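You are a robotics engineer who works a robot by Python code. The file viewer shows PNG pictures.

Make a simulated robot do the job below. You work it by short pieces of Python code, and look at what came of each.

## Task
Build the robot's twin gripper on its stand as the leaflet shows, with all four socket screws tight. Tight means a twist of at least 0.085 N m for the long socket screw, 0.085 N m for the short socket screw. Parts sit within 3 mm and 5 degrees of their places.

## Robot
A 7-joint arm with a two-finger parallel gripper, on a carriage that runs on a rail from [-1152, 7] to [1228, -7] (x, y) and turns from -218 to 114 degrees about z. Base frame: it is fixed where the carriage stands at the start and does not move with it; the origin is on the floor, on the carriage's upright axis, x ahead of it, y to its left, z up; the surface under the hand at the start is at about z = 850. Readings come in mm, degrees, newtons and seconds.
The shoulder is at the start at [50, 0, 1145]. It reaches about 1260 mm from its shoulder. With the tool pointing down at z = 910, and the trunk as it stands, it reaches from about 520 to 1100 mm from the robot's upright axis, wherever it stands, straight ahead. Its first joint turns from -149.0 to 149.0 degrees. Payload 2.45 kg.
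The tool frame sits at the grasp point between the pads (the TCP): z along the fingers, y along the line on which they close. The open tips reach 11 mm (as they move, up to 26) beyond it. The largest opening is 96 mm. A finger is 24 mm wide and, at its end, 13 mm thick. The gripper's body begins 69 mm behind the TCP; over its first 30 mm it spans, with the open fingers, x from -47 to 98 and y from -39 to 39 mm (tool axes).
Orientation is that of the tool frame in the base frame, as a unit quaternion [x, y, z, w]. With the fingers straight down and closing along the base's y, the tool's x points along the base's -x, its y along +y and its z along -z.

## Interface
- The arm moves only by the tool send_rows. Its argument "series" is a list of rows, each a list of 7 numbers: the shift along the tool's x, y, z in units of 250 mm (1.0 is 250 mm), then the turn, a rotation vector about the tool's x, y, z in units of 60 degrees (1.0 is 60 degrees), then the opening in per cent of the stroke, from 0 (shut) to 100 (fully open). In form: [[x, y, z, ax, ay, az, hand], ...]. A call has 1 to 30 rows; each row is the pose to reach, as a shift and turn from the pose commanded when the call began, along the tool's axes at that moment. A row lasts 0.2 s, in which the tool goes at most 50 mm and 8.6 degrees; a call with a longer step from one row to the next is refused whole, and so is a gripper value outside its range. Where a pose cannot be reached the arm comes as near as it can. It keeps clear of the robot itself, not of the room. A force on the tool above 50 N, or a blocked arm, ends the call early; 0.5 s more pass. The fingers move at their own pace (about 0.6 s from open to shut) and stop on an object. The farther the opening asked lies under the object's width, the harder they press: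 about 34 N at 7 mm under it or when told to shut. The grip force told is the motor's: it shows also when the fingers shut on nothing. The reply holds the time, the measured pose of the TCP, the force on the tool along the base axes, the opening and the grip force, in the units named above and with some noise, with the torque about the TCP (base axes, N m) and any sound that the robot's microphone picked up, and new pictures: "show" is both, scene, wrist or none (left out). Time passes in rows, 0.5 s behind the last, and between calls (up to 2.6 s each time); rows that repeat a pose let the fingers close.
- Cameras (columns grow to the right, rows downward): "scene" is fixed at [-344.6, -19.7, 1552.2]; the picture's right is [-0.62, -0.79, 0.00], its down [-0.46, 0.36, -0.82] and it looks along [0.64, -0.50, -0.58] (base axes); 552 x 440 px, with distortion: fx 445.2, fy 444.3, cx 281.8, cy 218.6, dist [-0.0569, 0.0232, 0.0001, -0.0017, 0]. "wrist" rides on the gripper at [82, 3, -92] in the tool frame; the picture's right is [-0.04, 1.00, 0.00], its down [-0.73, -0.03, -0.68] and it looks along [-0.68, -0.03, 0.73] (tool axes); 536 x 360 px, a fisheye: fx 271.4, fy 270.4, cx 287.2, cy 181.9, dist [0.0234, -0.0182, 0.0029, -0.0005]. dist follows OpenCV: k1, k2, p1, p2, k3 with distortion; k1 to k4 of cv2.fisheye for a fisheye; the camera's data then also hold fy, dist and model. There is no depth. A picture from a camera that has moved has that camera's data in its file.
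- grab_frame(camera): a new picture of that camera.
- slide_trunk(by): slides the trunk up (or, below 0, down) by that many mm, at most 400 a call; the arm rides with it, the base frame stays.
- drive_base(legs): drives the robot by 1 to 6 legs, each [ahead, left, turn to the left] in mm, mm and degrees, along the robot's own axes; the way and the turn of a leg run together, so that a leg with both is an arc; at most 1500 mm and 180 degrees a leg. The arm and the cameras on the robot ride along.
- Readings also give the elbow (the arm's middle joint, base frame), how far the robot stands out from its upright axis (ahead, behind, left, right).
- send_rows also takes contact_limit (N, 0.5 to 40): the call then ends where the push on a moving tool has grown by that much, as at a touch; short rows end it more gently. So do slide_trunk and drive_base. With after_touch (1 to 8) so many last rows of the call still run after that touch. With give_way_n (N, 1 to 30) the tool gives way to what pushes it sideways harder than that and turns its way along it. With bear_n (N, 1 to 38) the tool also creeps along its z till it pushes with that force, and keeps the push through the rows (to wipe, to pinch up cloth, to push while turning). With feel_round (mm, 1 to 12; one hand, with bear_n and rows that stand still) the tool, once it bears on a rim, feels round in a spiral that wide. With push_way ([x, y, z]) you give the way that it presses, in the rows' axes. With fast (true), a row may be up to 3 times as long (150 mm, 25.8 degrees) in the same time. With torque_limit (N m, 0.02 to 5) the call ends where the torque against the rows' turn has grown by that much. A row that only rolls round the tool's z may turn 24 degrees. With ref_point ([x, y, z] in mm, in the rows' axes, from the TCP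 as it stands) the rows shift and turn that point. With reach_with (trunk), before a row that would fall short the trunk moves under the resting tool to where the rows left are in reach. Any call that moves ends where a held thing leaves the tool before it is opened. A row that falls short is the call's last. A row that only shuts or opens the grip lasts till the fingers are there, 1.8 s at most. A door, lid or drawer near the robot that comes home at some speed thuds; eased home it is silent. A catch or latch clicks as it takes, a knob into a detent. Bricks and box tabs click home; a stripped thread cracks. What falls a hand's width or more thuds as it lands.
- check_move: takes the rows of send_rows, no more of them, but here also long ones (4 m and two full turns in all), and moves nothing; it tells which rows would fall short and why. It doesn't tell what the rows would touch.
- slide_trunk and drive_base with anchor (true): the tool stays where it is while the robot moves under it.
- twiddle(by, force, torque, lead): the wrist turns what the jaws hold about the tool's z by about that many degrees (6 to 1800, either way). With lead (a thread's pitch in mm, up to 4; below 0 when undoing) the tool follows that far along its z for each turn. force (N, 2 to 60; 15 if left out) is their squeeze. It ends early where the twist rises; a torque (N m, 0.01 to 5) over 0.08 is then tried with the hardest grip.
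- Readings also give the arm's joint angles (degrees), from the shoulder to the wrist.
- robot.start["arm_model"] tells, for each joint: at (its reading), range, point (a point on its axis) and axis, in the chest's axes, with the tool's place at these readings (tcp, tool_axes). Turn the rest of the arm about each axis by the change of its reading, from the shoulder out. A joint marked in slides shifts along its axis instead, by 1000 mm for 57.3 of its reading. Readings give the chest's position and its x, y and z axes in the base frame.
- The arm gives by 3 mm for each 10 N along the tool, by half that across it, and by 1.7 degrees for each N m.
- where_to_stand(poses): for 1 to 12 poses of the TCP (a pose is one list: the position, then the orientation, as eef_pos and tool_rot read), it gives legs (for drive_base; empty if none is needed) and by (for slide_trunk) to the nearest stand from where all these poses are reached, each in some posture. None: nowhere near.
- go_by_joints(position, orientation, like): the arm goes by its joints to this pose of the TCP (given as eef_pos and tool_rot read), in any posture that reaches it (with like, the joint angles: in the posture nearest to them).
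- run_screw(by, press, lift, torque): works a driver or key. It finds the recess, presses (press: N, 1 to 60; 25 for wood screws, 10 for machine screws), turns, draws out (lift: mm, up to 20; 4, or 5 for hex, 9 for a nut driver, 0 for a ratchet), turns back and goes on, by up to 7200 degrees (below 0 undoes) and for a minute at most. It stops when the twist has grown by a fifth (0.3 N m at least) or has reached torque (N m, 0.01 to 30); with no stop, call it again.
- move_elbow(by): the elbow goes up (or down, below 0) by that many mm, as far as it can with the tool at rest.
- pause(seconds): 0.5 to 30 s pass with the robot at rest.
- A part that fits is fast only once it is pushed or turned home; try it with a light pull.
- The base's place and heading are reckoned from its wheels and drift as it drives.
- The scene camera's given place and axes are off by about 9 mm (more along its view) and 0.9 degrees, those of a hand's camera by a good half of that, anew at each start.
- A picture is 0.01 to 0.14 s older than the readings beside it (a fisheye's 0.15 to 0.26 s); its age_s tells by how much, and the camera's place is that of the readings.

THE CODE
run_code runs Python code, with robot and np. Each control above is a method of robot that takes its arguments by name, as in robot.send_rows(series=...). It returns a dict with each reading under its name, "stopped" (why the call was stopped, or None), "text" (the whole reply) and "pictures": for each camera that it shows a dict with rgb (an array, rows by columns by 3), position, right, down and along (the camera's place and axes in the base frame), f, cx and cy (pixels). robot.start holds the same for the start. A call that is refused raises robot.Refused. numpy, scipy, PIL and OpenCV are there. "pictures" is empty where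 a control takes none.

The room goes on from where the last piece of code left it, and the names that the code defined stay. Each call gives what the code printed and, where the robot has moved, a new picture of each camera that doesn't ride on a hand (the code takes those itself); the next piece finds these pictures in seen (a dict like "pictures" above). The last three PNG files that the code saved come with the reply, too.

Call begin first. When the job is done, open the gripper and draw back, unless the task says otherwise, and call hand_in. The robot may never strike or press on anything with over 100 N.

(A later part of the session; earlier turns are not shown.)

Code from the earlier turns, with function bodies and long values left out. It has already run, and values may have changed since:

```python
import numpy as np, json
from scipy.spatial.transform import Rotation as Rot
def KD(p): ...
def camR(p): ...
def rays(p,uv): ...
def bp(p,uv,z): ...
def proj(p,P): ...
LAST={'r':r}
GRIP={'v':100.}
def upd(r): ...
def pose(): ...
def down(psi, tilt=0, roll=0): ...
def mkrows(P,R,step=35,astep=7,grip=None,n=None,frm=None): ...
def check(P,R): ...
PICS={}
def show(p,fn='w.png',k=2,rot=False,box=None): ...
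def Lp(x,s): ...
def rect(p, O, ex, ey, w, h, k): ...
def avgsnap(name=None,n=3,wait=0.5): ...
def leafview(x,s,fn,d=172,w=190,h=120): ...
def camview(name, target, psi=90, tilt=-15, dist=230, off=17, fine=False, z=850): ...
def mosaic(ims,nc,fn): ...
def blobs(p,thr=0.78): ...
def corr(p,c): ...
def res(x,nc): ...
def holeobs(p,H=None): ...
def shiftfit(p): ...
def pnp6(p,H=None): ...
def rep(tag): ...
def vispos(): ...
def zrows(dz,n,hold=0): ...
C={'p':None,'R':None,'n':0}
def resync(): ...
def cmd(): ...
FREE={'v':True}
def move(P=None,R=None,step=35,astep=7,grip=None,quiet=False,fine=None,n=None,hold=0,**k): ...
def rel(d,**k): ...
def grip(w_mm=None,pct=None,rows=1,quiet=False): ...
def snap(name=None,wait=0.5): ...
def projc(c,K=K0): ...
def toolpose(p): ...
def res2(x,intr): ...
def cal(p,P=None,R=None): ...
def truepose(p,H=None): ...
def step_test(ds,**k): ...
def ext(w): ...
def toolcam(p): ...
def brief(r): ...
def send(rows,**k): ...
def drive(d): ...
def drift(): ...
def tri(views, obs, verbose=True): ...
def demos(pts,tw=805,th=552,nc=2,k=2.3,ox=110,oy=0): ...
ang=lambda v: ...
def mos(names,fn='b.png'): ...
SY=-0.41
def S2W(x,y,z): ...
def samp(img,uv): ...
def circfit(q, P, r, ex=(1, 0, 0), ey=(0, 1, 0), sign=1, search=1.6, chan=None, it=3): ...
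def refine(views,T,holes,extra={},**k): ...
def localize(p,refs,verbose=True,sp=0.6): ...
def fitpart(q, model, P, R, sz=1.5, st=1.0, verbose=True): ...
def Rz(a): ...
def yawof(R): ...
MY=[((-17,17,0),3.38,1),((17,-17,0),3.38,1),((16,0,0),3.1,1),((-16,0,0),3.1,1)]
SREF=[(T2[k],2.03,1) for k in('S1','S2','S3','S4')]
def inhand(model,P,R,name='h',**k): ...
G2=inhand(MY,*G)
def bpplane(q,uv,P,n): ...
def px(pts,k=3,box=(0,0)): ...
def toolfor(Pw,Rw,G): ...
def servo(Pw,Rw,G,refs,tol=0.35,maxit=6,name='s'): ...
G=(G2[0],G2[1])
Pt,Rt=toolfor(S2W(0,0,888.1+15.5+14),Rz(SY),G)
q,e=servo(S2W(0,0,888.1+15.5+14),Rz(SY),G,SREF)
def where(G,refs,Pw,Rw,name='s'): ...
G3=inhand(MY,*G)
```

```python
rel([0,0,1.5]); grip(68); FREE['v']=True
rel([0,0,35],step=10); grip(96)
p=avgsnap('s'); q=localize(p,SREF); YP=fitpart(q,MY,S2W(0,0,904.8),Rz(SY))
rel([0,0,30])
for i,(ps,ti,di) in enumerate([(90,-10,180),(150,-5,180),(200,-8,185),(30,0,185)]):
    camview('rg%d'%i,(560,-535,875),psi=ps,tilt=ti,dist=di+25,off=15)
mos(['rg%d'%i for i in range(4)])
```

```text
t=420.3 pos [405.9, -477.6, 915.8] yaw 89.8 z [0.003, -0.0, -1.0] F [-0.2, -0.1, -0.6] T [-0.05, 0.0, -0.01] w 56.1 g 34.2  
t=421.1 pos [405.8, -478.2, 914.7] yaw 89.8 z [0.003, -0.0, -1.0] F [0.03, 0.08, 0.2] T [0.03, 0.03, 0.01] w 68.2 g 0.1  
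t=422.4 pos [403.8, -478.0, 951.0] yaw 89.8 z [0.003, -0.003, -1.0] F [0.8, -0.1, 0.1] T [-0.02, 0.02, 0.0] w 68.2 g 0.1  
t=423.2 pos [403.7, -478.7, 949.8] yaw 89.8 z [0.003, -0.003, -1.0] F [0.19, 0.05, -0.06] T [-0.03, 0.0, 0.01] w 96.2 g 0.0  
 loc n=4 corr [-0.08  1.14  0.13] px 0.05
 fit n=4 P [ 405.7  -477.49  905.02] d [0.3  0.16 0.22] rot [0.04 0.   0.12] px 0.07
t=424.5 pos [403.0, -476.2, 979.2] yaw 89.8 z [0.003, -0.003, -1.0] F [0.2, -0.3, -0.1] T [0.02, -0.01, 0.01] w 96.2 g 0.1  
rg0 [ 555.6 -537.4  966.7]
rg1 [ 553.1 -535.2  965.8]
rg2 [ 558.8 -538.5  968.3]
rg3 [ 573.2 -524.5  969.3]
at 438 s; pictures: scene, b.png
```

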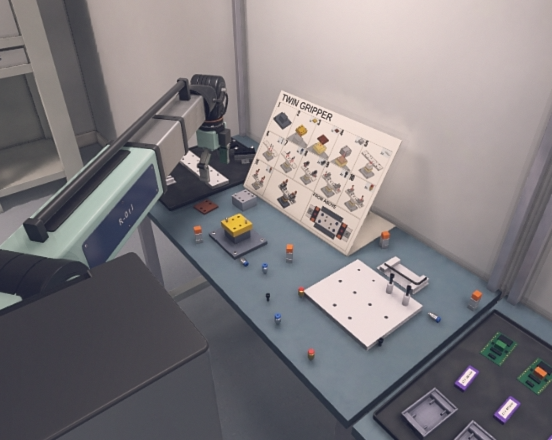

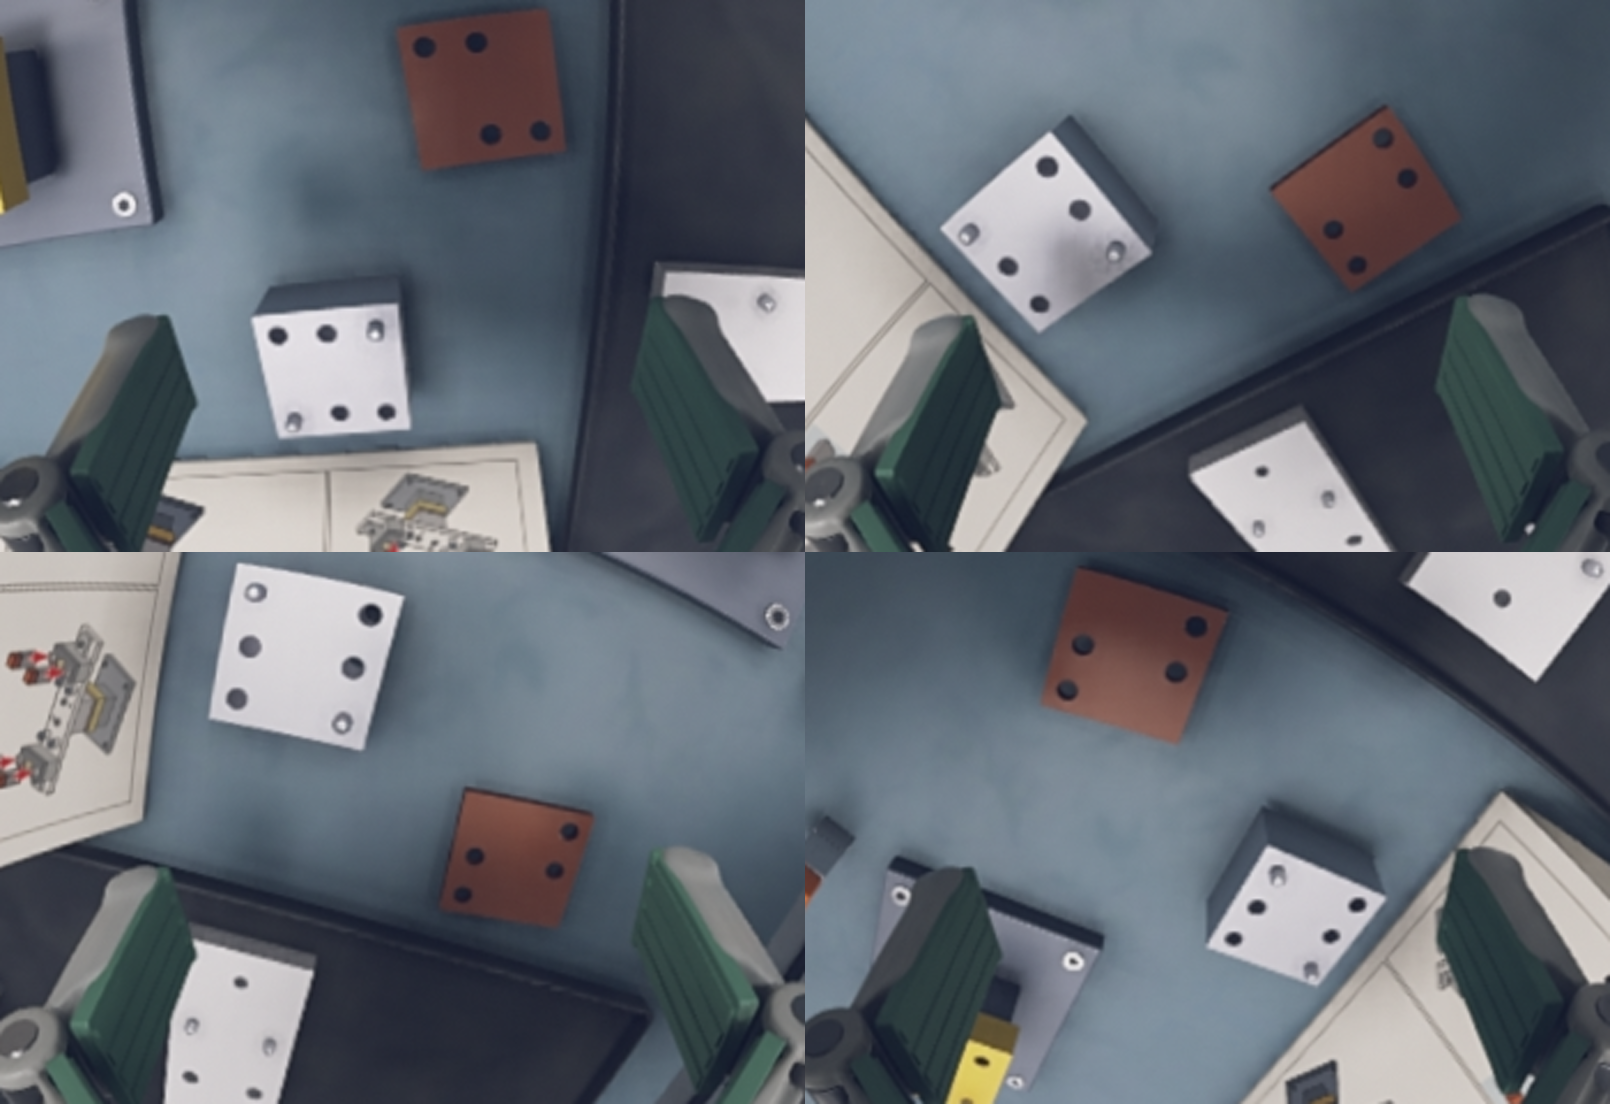

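```python
ob={'rA':[(424,47),(1383,138),(570,831),(1067,690)],'rM':[(476,42),(1407,178),(554,871),(1082,644)],'rN':[(491,134),(1333,230),(475,856),(1176,672)],'rB':[(540,131),(1357,265),(462,894),(1196,626)],
'r-+':[(398,27),(1389,108),(594,818),(1042,705)],'r++':[(547,9),(1462,215),(558,927),(1079,567)],'r+-':[(565,151),(1354,292),(440,910),(1229,610)],'r--':[(424,171),(1272,191),(465,791),(1178,744)],
'gA':[(277,335),(1047,167),(371,615),(1234,939)],'gM':[(326,333),(1080,210),(353,667),(1257,907)],'gN':[(340,413),(1008,266),(250,646),(1331,936)],'gB':[(386,412),(1040,304),(236,698),(1357,905)],
'gP':[(376,333),(1116,254),(343,724),(1277,878)],'gQ':[(293,423),(967,237),(255,593),(1312,973)],'g-+':[(252,318),(1050,131),(405,597),(1207,945)],'g++':[(399,303),(1153,253),(363,751),(1270,846)],'g+-':[(410,429),(1040,333),(210,718),(1386,894)],'g--':[(279,438),(941,228),(238,563)]}
ob={k:demos(v) for k,v in ob.items()}; vs=[PICS['rg%d'%i] for i in range(4)]
RG=tri(vs,ob,False); hs={k:3.3 for k in('rA','rB','rM','rN','gA','gB','gM','gN')}
RG=refine(vs,RG,hs,{k:v for k,v in ob.items() if k not in hs},chan=[1,0,0])
rc=np.mean([RG[k] for k in('rA','rB','rM','rN')],0); ry=ang(RG['rA']-RG['rB'])-45; print('red',rc,ry,ang(RG['rM']-RG['rN']))
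gc=np.mean([RG[k] for k in('gA','gB','gM','gN')],0); gy=ang(RG['gA']-RG['gB'])-45; print('grey',gc,gy,ang(RG['gM']-RG['gN']))
for k in RG:
    if k[0]=='r': print(k,Rz(-ry).apply(RG[k]-rc))
    if k[0]=='g': print(k,Rz(-gy).apply(RG[k]-gc))
q=RG['_q'][0]; print(bpplane(q,[demos([x])[0] for x in [(271,287),(398,278)]],gc+Rz(gy).apply([23,0,0]),Rz(gy).apply([1,0,0])))
```

```text
rA dia [7.07 7.13 6.93 7.26]
rB dia [6.93 7.01 6.92 7.06]
rM dia [6.99 7.04 6.9  7.19]
rN dia [7.   7.04 6.9  7.14]
gA dia [6.45 6.64 6.63 6.4 ]
gB dia [6.47 6.53 6.71 6.4 ]
gM dia [6.58 6.73 6.77 6.43]
gN dia [6.37 6.6  6.82 6.42]
r-+ [ 554.98 -468.29  856.  ] max px err 0.73
r++ [ 603.65 -461.28  854.5 ] max px err 0.65
r+- [ 610.83 -510.27  855.41] max px err 0.80
r-- [ 561.41 -517.25  855.51] max px err 0.47
gP [ 543.91 -564.72  884.52] max px err 0.34
gQ [ 511.73 -600.08  884.06] max px err 0.67
g-+ [ 502.03 -558.91  879.8 ] max px err 0.49
g++ [ 551.6  -556.73  879.79] max px err 0.91
g+- [ 553.76 -606.27  879.09] max px err 0.58
g-- [ 504.22 -608.25  879.89] max px err 0.35
rA [ 563.28 -474.82  855.6 ] max px err 0.30
rB [ 601.43 -503.85  855.43] max px err 0.22
rM [ 580.19 -473.52  855.63] max px err 0.28
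rN [ 584.5  -505.12  855.56] max px err 0.25
gA [ 510.02 -566.46  879.87] max px err 0.26
gB [ 545.22 -598.87  879.63] max px err 0.14
gM [ 526.91 -566.75  879.64] max px err 0.28
gN [ 528.29 -598.53  879.75] max px err 0.09
red [ 582.35 -489.33  855.56] 97.73149388154545 97.76940299009179
grey [ 527.61 -582.65  879.72] 92.35384882604654 92.48025257706021
r-+ [24.53 24.29  0.45]
r++ [ 24.93 -24.88  -1.06]
r+- [-24.58 -25.4   -0.15]
r-- [-24.85  24.5   -0.05]
gP [ 17.25 -17.02   4.8 ]
gQ [-16.76  16.58   4.33]
g-+ [24.78 24.58  0.07]
g++ [ 24.91 -25.03   0.06]
g+- [-24.67 -25.16  -0.63]
g-- [-24.62  24.43   0.17]
rA [16.94 16.94  0.04]
rB [-16.96 -16.95  -0.12]
rM [15.95  0.02  0.07]
rN [-15.94  -0.     0.01]
gA [16.91 16.91  0.15]
gB [-16.93 -16.93  -0.09]
gM [15.91  0.04 -0.08]
gN [-15.89  -0.03   0.02]
[[ 501.65 -560.7   846.6 ]
 [ 550.86 -558.68  849.62]]
at 438 s; pictures: none, as the robot has not moved
```

```python
MR=[((17,17,0),3.52,1),((-17,-17,0),3.52,1),((16,0,0),3.5,1),((-16,0,0),3.5,1)]
MG=[((17,17,0),3.27,1),((-17,-17,0),3.27,1),((16,0,0),3.3,1),((-16,0,0),3.3,1)]
move([rc[0],rc[1],960],down(90+ry),grip=100*58/96)
move([rc[0],rc[1],890])
p=avgsnap('g'); q=cal(p); f=fitpart(q,MR,rc,Rz(ry)); print('offset in tool',q['Rt'].inv().apply(f[0]-q['P']))
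show(p,'a.png',3)
```

```text
t=443.0 pos [582.7, -490.0, 959.6] yaw -172.0 z [0.0, 0.0, -1.0] F [-0.4, 0.6, 0.6] T [-0.01, 0.0, 0.01] w 58.3 g 0.0  
t=444.0 pos [579.9, -490.2, 889.2] yaw -172.1 z [0.0, 0.0, -1.0] F [1.0, 0.4, 0.1] T [0.01, 0.0, 0.01] w 58.3 g 0.1  
 fit n=4 P [ 581.92 -488.79  855.3 ] d [ 0.59  0.35 -0.26] rot [-0.06 -0.04 -0.03] px 0.07
offset in tool [-1.87  2.09 33.75]
at 444 s; pictures: scene, a.png
```

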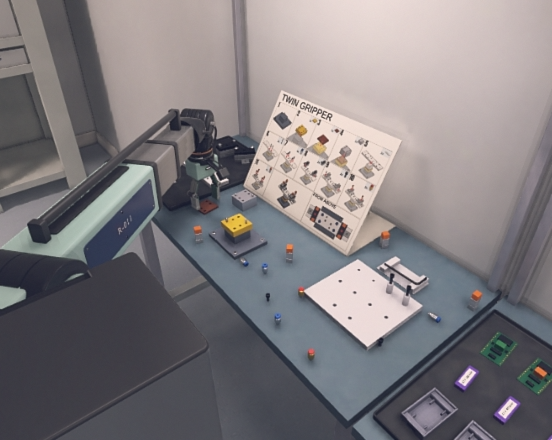

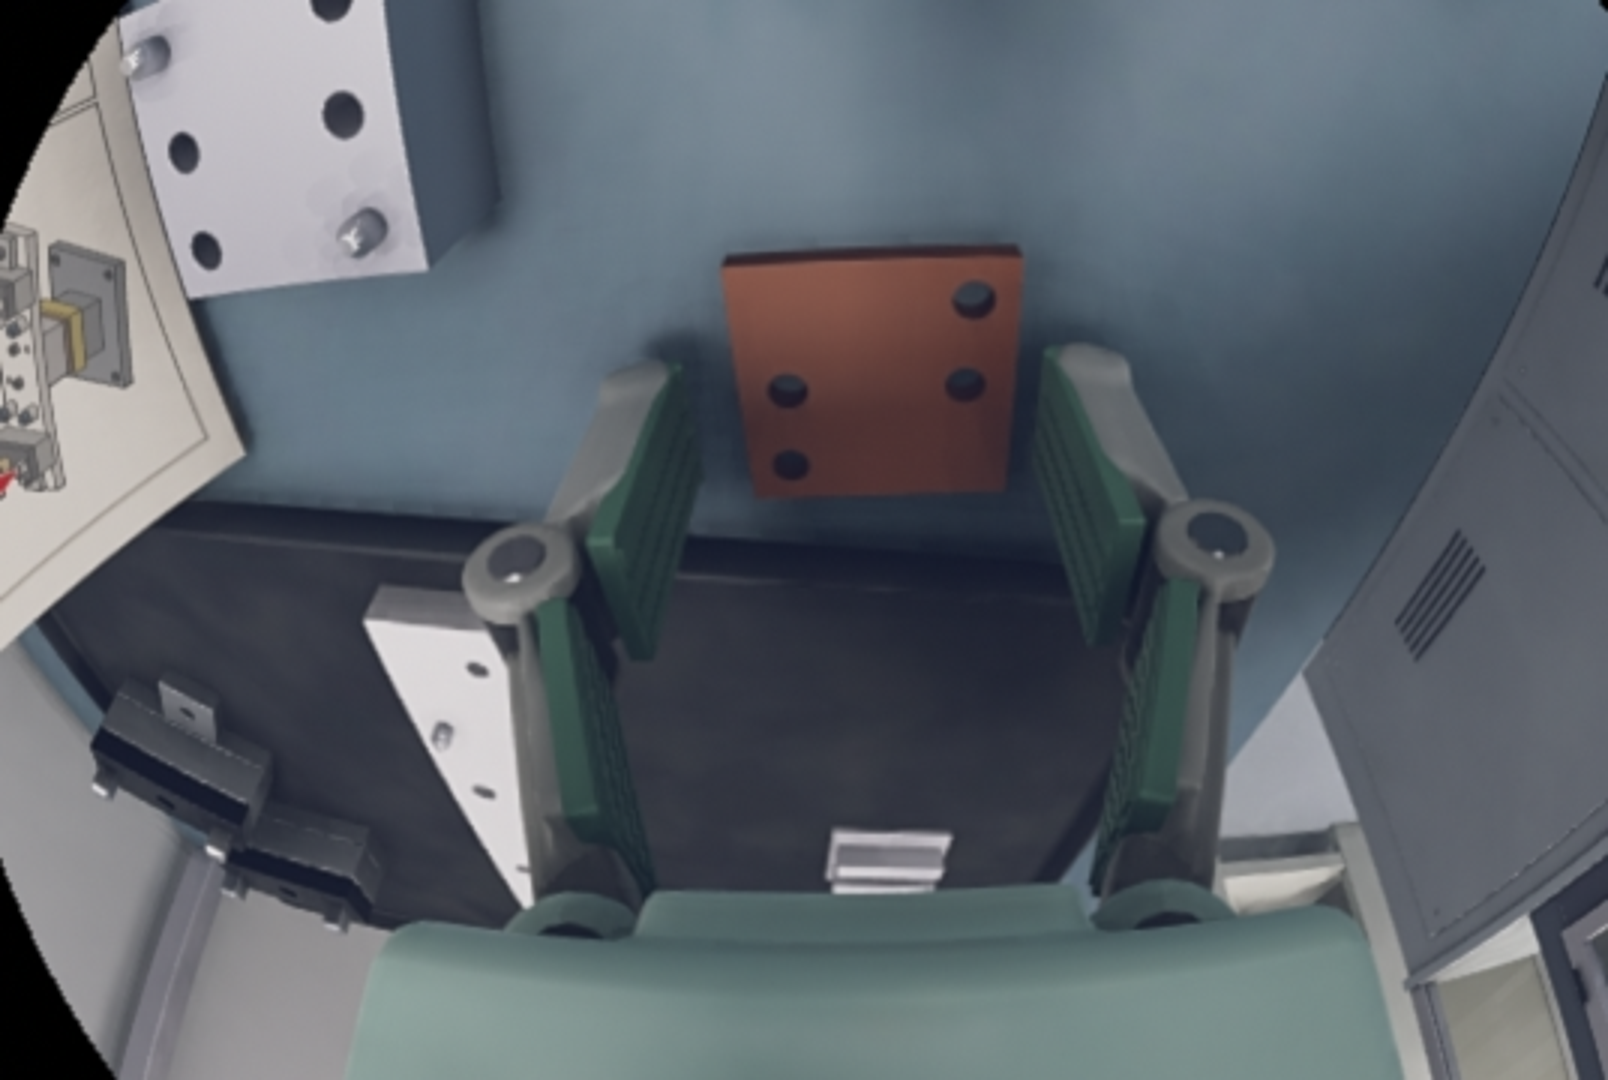

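```python
C['v']=1.0; C['vr']=0.01
def resync():
    C['p'],C['R']=pose(); C['v']=0.5; C['vr']=0.02
def send(rows,**k):
    rows=[[float(x) for x in row] for row in rows]
    r=upd(robot.send_rows(series=rows,**k)); GRIP['v']=rows[-1][6]; l=np.array(rows[-1]); pm,Rm=pose()
    if r['stopped'] and "on the row's line" in r['stopped'] and np.abs(l[3:6]).max()<0.01 and np.abs(l[:3]).max()>0:
        u=C['R'].apply(l[:3]); u/=np.linalg.norm(u); C['p']=C['p']+u*((pm-C['p'])@u); C['v']+=0.2
    elif r['stopped'] or any(a in k for a in ('bear_n','give_way_n','ref_point')) or 'short' in r['text']:
        resync()
    else:
        L=np.linalg.norm(l[:3])*250; A=np.linalg.norm(l[3:6])*60
        C['p']=C['p']+C['R'].apply(l[:3]*250); C['R']=C['R']*Rot.from_rotvec(np.radians(l[3:6]*60))
        C['v']+=min(0.025*L,2)**2+min(0.02*A,1)**2; C['vr']+=min(0.005*A,.2)**2+min(0.001*L,.1)**2
        if (L>1.5 or A>1) and np.linalg.norm(r['wrist_force'])<4.5 and FREE['v']:
            if np.linalg.norm(pm-C['p'])>6: print('cmd/meas differ',pm-C['p']); C['v']+=20
            g=C['v']/(C['v']+0.45); C['v']*=1-g; C['p']=C['p']+g*(pm-C['p'])
            g=C['vr']/(C['vr']+0.02); C['vr']*=1-g; C['R']=C['R']*Rot.from_rotvec(g*(C['R'].inv()*Rm).as_rotvec())
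    return r
resync()
rel((f[0]-q['P'])*[1,1,0]+[0,0,-6],step=3)
p=avgsnap('g'); q=cal(p); f=fitpart(q,MR,rc,Rz(ry)); print('offset in tool',q['Rt'].inv().apply(f[0]-q['P']))
r=rel([0,0,-12],step=1.5,contact_limit=3)
p=avgsnap('g'); q=cal(p); f=fitpart(q,MR,rc,Rz(ry)); o=q['Rt'].inv().apply(f[0]-q['P']); print('offset in tool',o,'tips below top',ext(p['w'])-o[2],'table',q['P'][2]-ext(p['w']))
show(p,'a.png',3)
```

```text
t=445.4 pos [583.7, -487.0, 884.4] yaw -172.1 z [0.0, 0.0, -1.0] F [-0.2, 1.1, 0.7] T [0.05, 0.04, -0.02] w 58.3 g 0.0  
 fit n=4 P [ 582.33 -488.43  854.64] d [ 0.9  -0.1  -0.92] rot [-0.15  0.09  0.01] px 0.04
offset in tool [ 2.29 -0.67 28.9 ]
t=447.7 pos [586.2, -487.4, 872.8] yaw -172.1 z [0.0, 0.0, -1.0] F [-1.0, -1.2, 2.2] T [0.05, 0.05, 0.0] w 58.3 g 0.1  
 fit n=4 P [ 583.54 -487.96  854.37] d [ 1.2  -1.36 -1.18] rot [-0.11 -0.08 -0.02] px 0.05
offset in tool [ 2.65 -0.68 17.86] tips below top 5.595658568431663 table 848.7784979557068
at 448 s; pictures: scene, a.png
```

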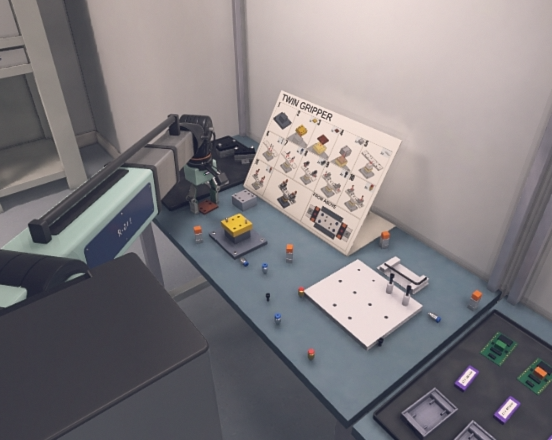

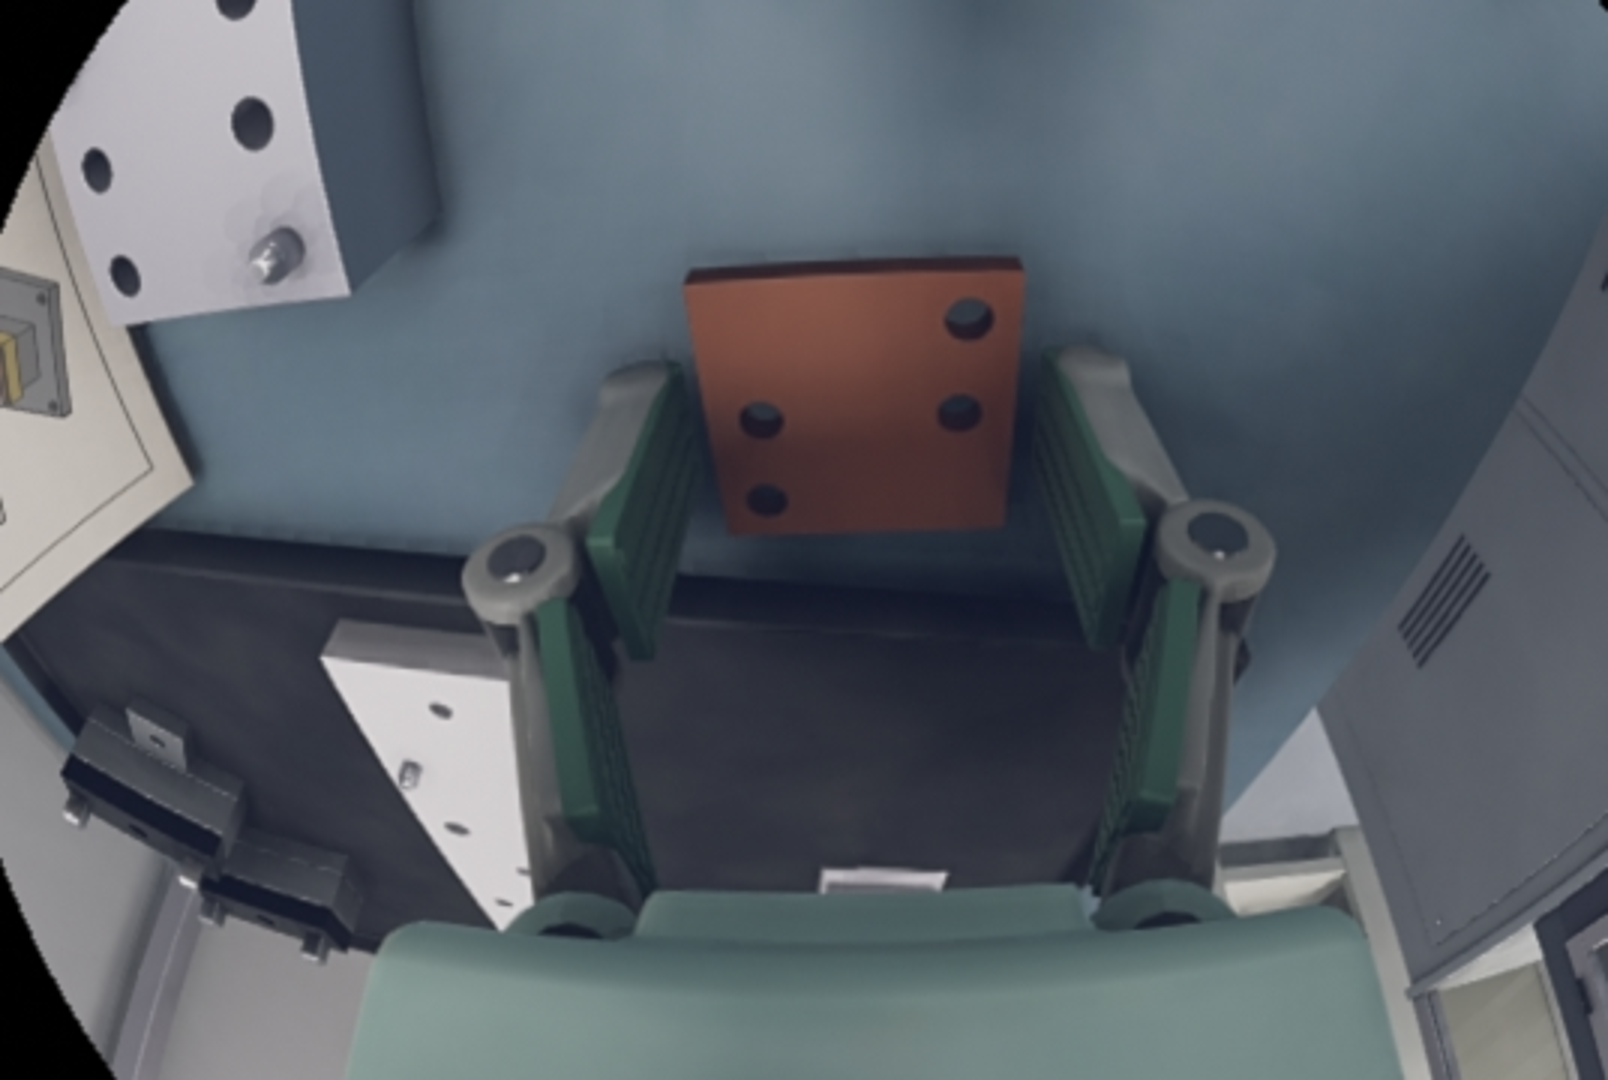

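```python
FREE['v']=False
rel(C['R'].apply([2.3,-0.5,-2.3]),step=1)
p=avgsnap('g'); q=cal(p); f=fitpart(q,MR,rc,Rz(ry)); o=q['Rt'].inv().apply(f[0]-q['P']); print('offset in tool',o,'tips below top when shut',ext(50)-o[2],LAST['r']['mean force'])
grip(54); grip(pct=0,rows=2)
G=(o,q['Rt'].inv()*f[1]); G1=inhand(MR,*G)
FREE['v']=True
rel([0,0,8],step=3); rel([0,0,65],step=15)
G2=inhand(MR,*G); show(PICS['h'],'a.png',3)
print(bpplane(toolcam(PICS['h']),px([(690,271),(1017,259)]),[25+G2[0][0],0,0],[1,0,0]))
```

```text
t=449.2 pos [581.8, -488.5, 873.9] yaw -172.1 z [0.0, 0.0, -1.0] F [-0.4, 0.0, 1.0] T [0.0, 0.01, 0.0] w 58.3 g 0.0  
 fit n=4 P [ 582.13 -489.64  854.89] d [-0.28  0.26 -0.67] rot [-0.2  -0.07 -0.15] px 0.05
offset in tool [ 0.91 -0.25 18.94] tips below top when shut 5.877633940324937 [-0.03, 0.21, -0.49]
t=450.2 pos [581.8, -488.6, 874.1] yaw -172.1 z [0.0, 0.0, -1.0] F [-0.06, -0.02, -0.03] T [-0.02, -0.03, -0.01] w 54.0 g 0.1  
t=451.4 pos [582.1, -488.5, 873.8] yaw -172.1 z [-0.0, 0.002, -1.0] F [0.07, -0.14, 0.38] T [0.02, -0.01, -0.01] w 49.8 g 33.6  
 fit n=4 P [ 1.11  0.03 19.31] d [ 0.28  0.2  -0.37] rot [-0.43  0.03  0.44] px 0.06
t=452.9 pos [580.8, -488.3, 881.4] yaw -172.1 z [-0.0, 0.002, -1.0] F [-0.4, -0.4, -0.4] T [-0.02, -0.01, 0.01] w 49.8 g 34.5  
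t=454.4 pos [580.7, -487.9, 947.7] yaw -172.1 z [0.0, 0.0, -1.0] F [-0.1, 0.5, -0.2] T [0.01, -0.02, -0.01] w 49.8 g 33.5  
 fit n=4 P [ 1.16  0.05 19.29] d [ 0.29  0.25 -0.35] rot [-0.58  0.06  0.39] px 0.05
[[ 26.16 -26.04  26.34]
 [ 26.16  24.54  25.39]]
at 455 s; pictures: scene, a.png
```

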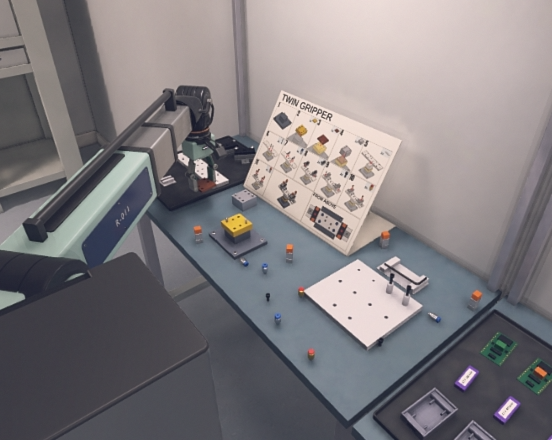

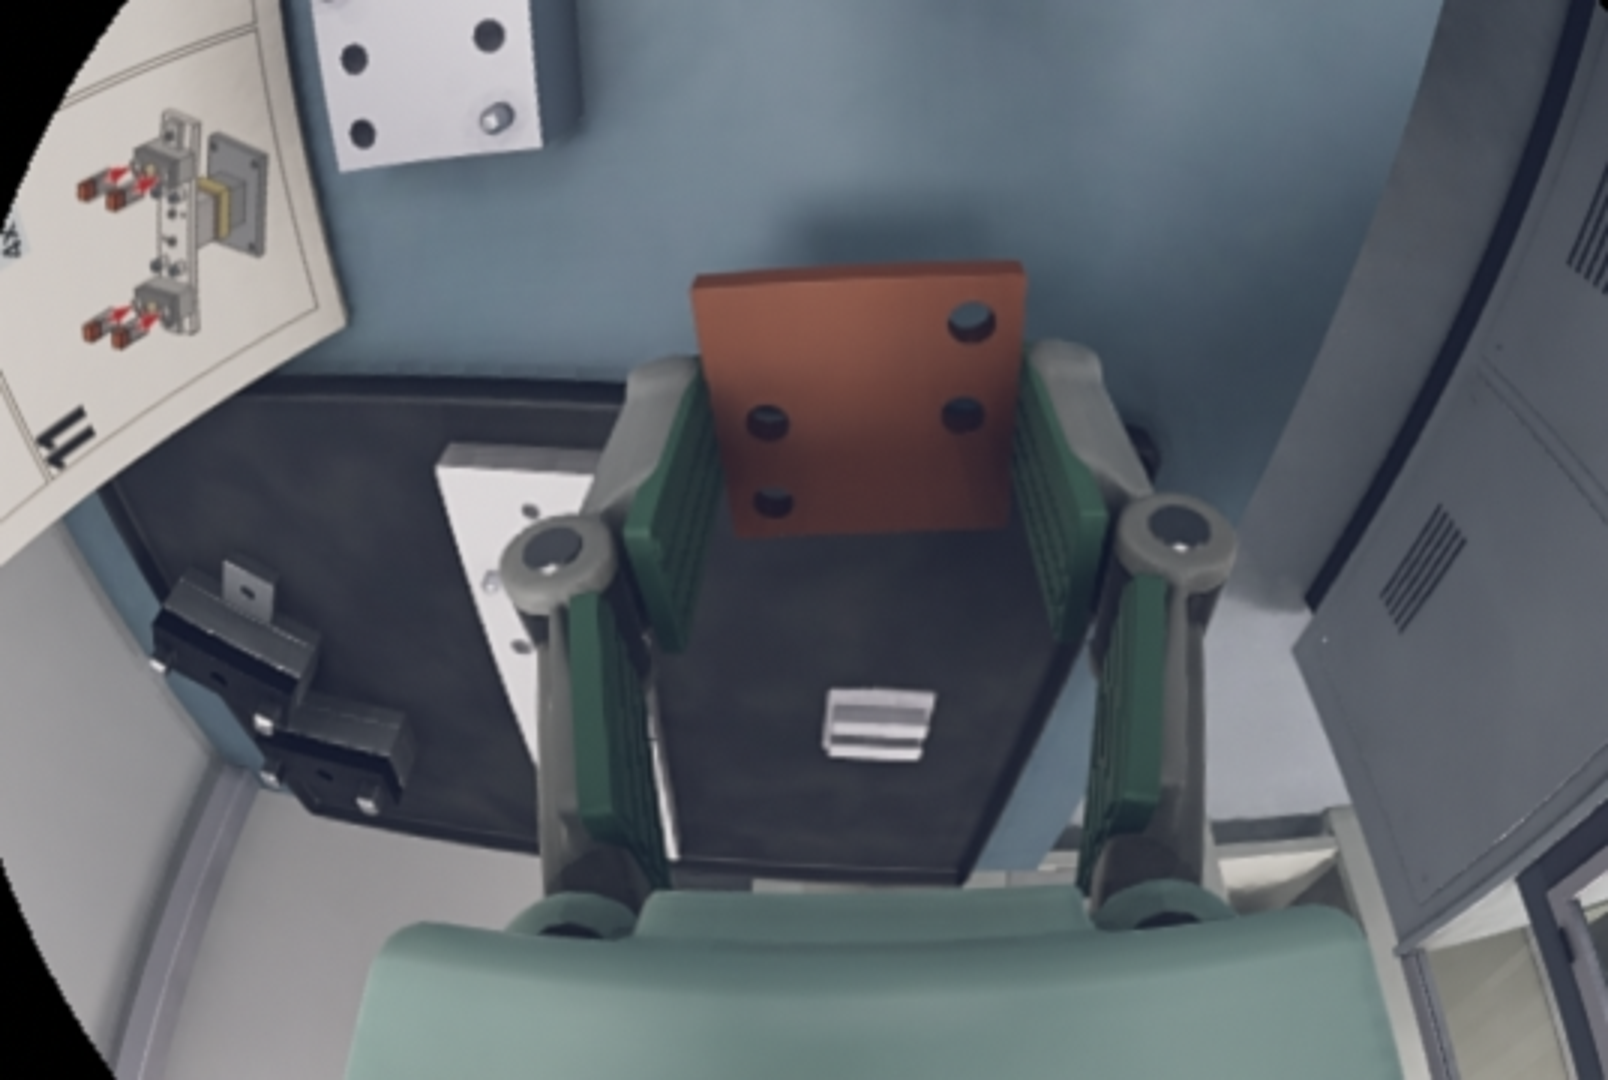

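```python
def flat(G):
    # keep only the turn about the tool's z of a part held upright
    m=G[1].as_matrix(); a=np.arctan2(m[1,0],m[0,0]); c,s=np.cos(a),np.sin(a)
    return G[0],Rot.from_matrix([[c,s,0],[s,-c,0],[0,0,-1]])
G=flat(G2); Yxy=np.array([405.6,-477.55,0]); Yyaw=SY+0.05
def approach(Pw,Rw,G,up=22):
    Pt,Rt=toolfor(Pw,Rw,G); z=max(C['p'][2],Pt[2]+up)
    if z>C['p'][2]+1: move([*C['p'][:2],z],quiet=True)
    move([*Pt[:2],z],Rt,quiet=True); move(Pt+[0,0,6],Rt,step=8,quiet=True); move(Pt+[0,0,3],Rt,step=1.5,quiet=True); move(Pt,Rt,step=1.5)
approach(Yxy+[0,0,924.8],Rz(Yyaw),G)
q,e=servo(Yxy+[0,0,924.8],Rz(Yyaw),G,SREF); show(PICS['s'],'a.png',3)
```

```text
t=461.5 pos [405.7, -478.8, 944.7] yaw 89.4 z [-0.001, 0.001, -1.0] F [0.0, 0.0, -0.1] T [0.02, 0.02, 0.0] w 49.8 g 33.7  
 loc n=2 corr [0.28 0.4  0.17] px 0.02
 err [-0.72  0.42 -0.53] [ 0.   -0.03  0.08]
 loc n=2 corr [ 0.21  0.25 -0.65] px 0.04
 err [ 0.11 -0.2  -0.6 ] [-0.03 -0.02  0.1 ]
at 463 s; pictures: scene, a.png
```

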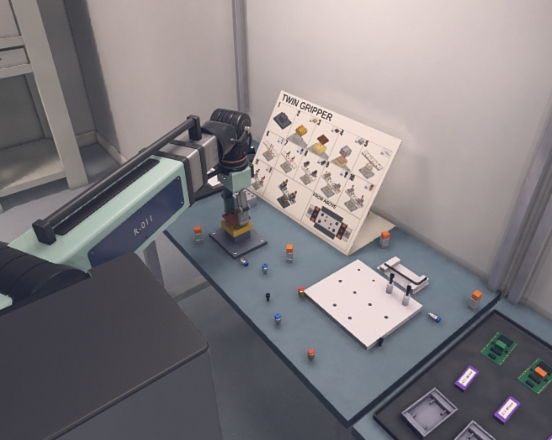

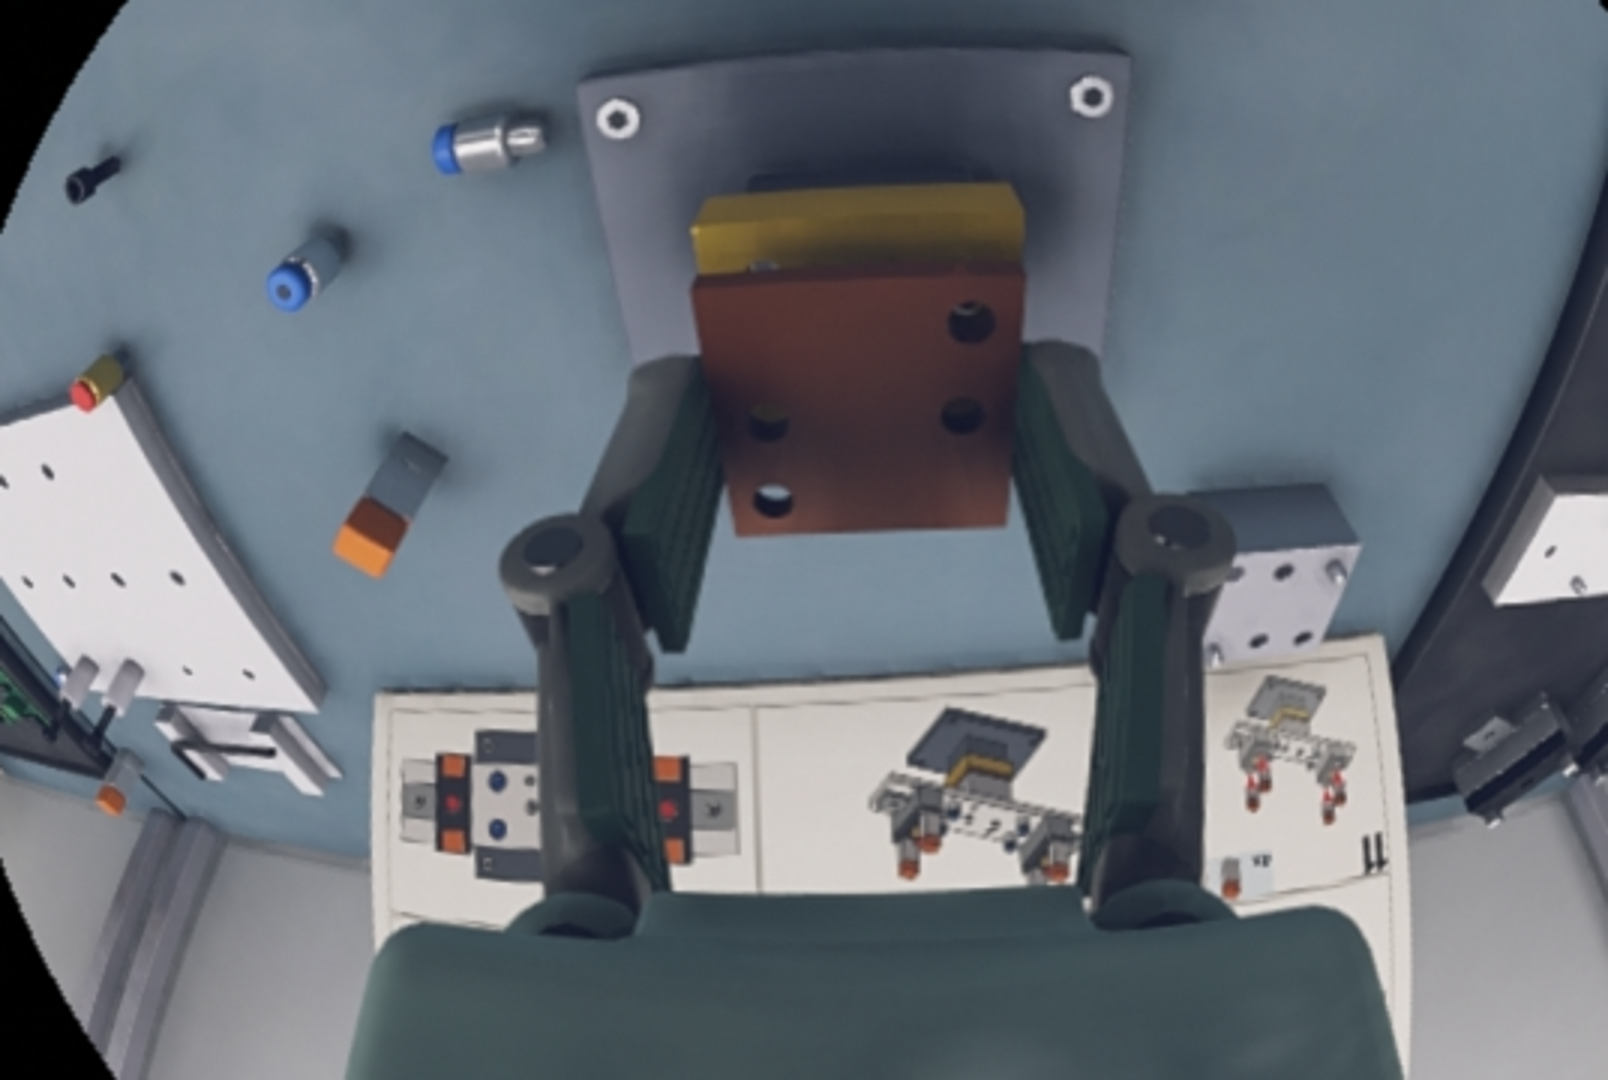

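```python
FREE['v']=False
r=rel([0,0,-18],step=1.5,contact_limit=5)
where(inhand(MR,*G),SREF,Yxy+[0,0,910],Rz(SY)); show(PICS['s'],'a.png',3)
```

```text
t=466.3 pos [404.5, -478.5, 930.2] yaw 89.4 z [-0.001, 0.001, -1.0] F [-0.5, -0.9, 1.1] T [0.0, 0.01, 0.01] w 49.8 g 33.7 STOP:stopped in row 13: touch 
 fit n=2 P [ 0.84  0.05 19.51] d [ 0.01 -0.32 -0.22] rot [ 0.   -0.    0.13] px 0.00
 loc n=2 corr [-0.31  0.29  0.14] px 0.05
 part-target [-0.12  0.25  0.73] rot [0.11 0.03 0.14] F [0.14, -0.23, 0.06] T [-0.01, 0.03, -0.02]
at 467 s; pictures: scene, a.png
```

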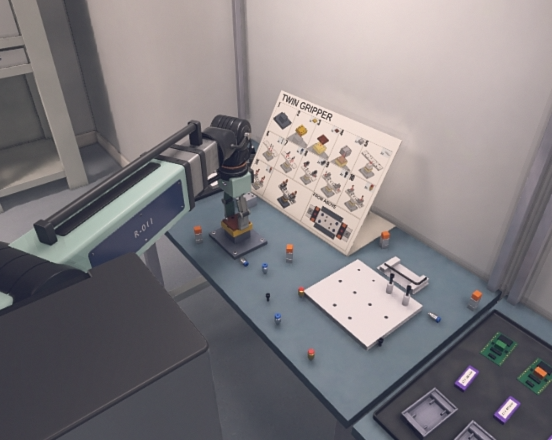

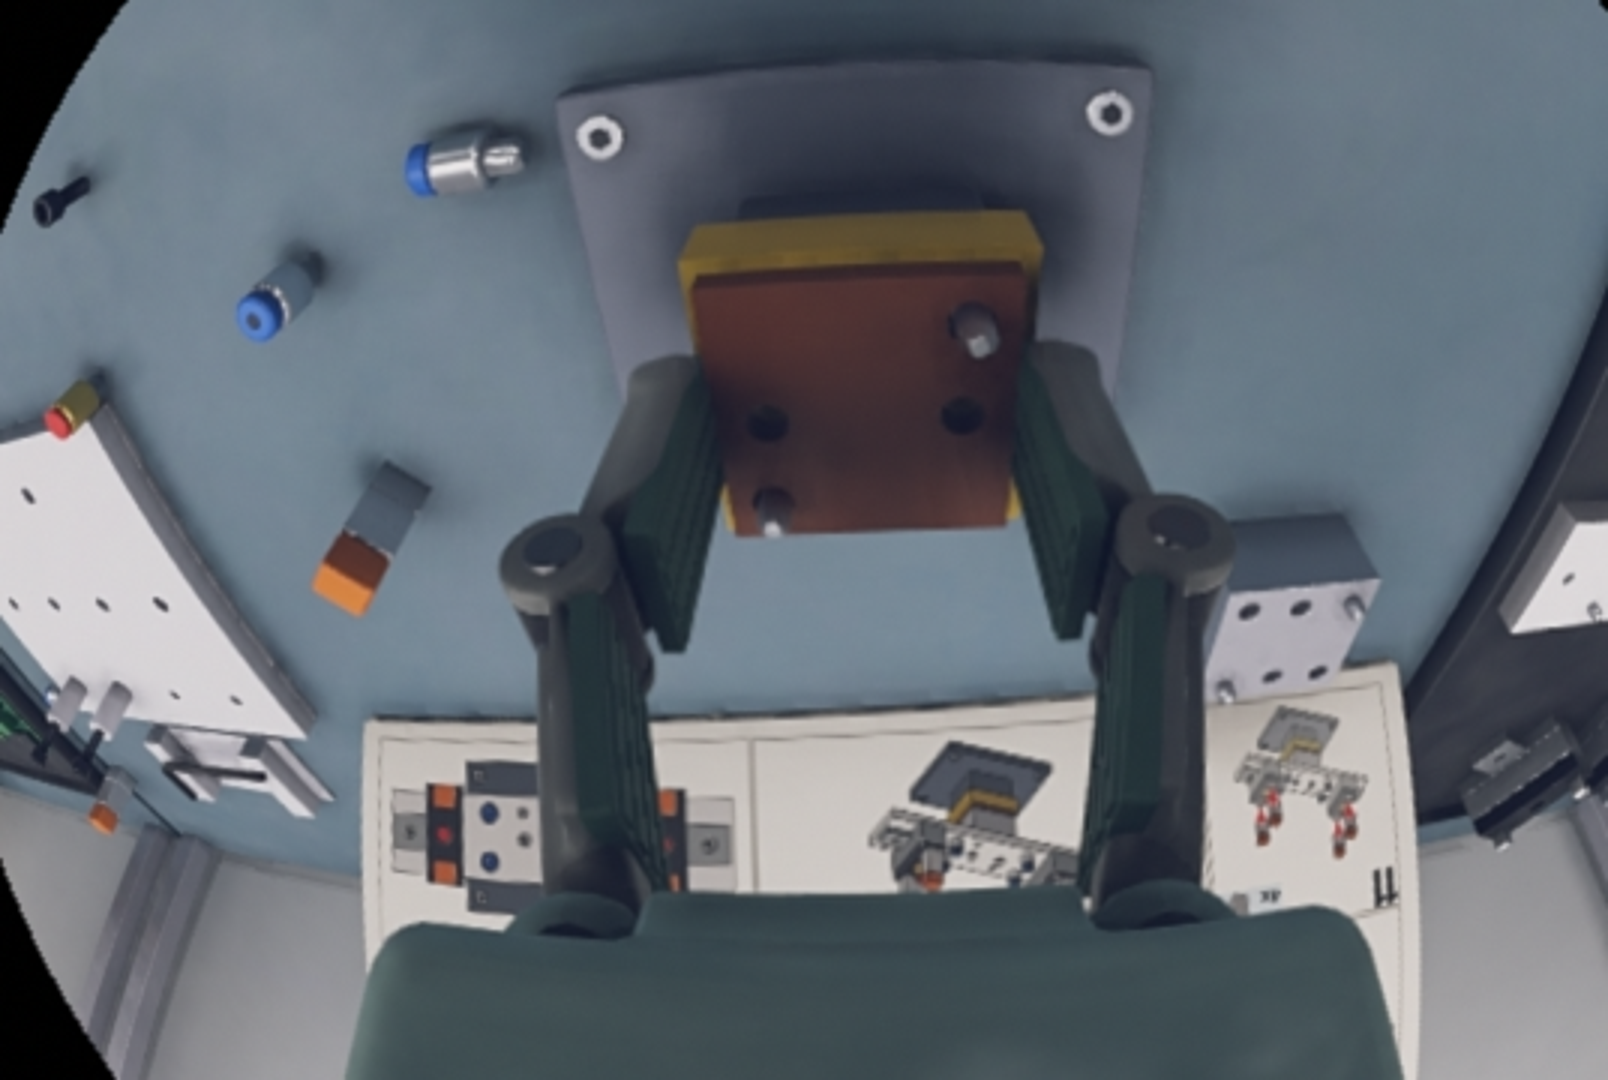

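```python
grip(62); FREE['v']=True; rel([0,0,35],step=10)
p=avgsnap('s'); q=localize(p,SREF); show(p,'a.png',3)
def centre_on(model,P,R,want,maxit=4,tol=0.7):
    for it in range(maxit):
        p=avgsnap('g',n=2); q=cal(p); f=fitpart(q,model,P,R,verbose=False); o=q['Rt'].inv().apply(f[0]-q['P']); print(' offset in tool',o,'yaw diff %.2f'%((yawof(q['Rt'])-yawof(f[1])+45)%90-45))
        d=o-np.array(want,float)
        if np.linalg.norm(d[:2])<tol or it==maxit-1: break
        FREE['v']=False; rel(q['Rt'].apply(d*[1,1,0]),step=1.5,quiet=True); FREE['v']=True
    return o,q['Rt'].inv()*f[1]
move([gc[0],gc[1],965],down(gy),grip=100*62/96)
move([gc[0],gc[1],918],step=12); rel([0,0,-4],step=2)
G=centre_on(MG,gc,Rz(gy),[0,0,0])
r=move([*C['p'][:2],888.5],step=3,contact_limit=4)
G=centre_on(MG,gc,Rz(gy),[0,0,0],maxit=2,tol=1.2); show(PICS['g'],'b.png',3)
```

```text
t=468.1 pos [406.1, -479.0, 931.0] yaw 89.5 z [-0.001, 0.001, -1.0] F [0.05, -0.13, -0.08] T [0.02, -0.04, 0.03] w 62.0 g 0.1  
t=469.4 pos [404.9, -478.6, 963.5] yaw 89.5 z [-0.003, 0.0, -1.0] F [-0.2, -0.1, -0.9] T [0.02, -0.01, 0.03] w 62.0 g 0.0  
 loc n=4 corr [0.52 0.47 0.07] px 0.20
t=471.4 pos [528.3, -582.6, 963.3] yaw 92.4 z [-0.001, -0.001, -1.0] F [0.2, -0.3, -0.9] T [0.0, 0.02, 0.0] w 62.0 g 0.1  
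t=472.7 pos [527.4, -583.2, 920.3] yaw 92.4 z [0.0, -0.003, -1.0] F [0.2, -0.4, 0.2] T [0.03, 0.02, -0.03] w 62.0 g 0.1  
t=473.6 pos [526.7, -582.8, 916.6] yaw 92.4 z [0.0, -0.003, -1.0] F [0.4, 0.7, 0.1] T [0.0, 0.0, -0.03] w 62.0 g 0.0  
 offset in tool [ 0.08  0.17 37.65] yaw diff 0.02
t=476.5 pos [527.0, -582.1, 888.7] yaw 92.4 z [0.0, -0.003, -1.0] F [0.5, 0.2, 0.1] T [-0.03, 0.01, -0.06] w 62.0 g 0.1  
 offset in tool [ 0.02 -0.81  9.67] yaw diff -0.09
at 477 s; pictures: scene, a.png, b.png
```

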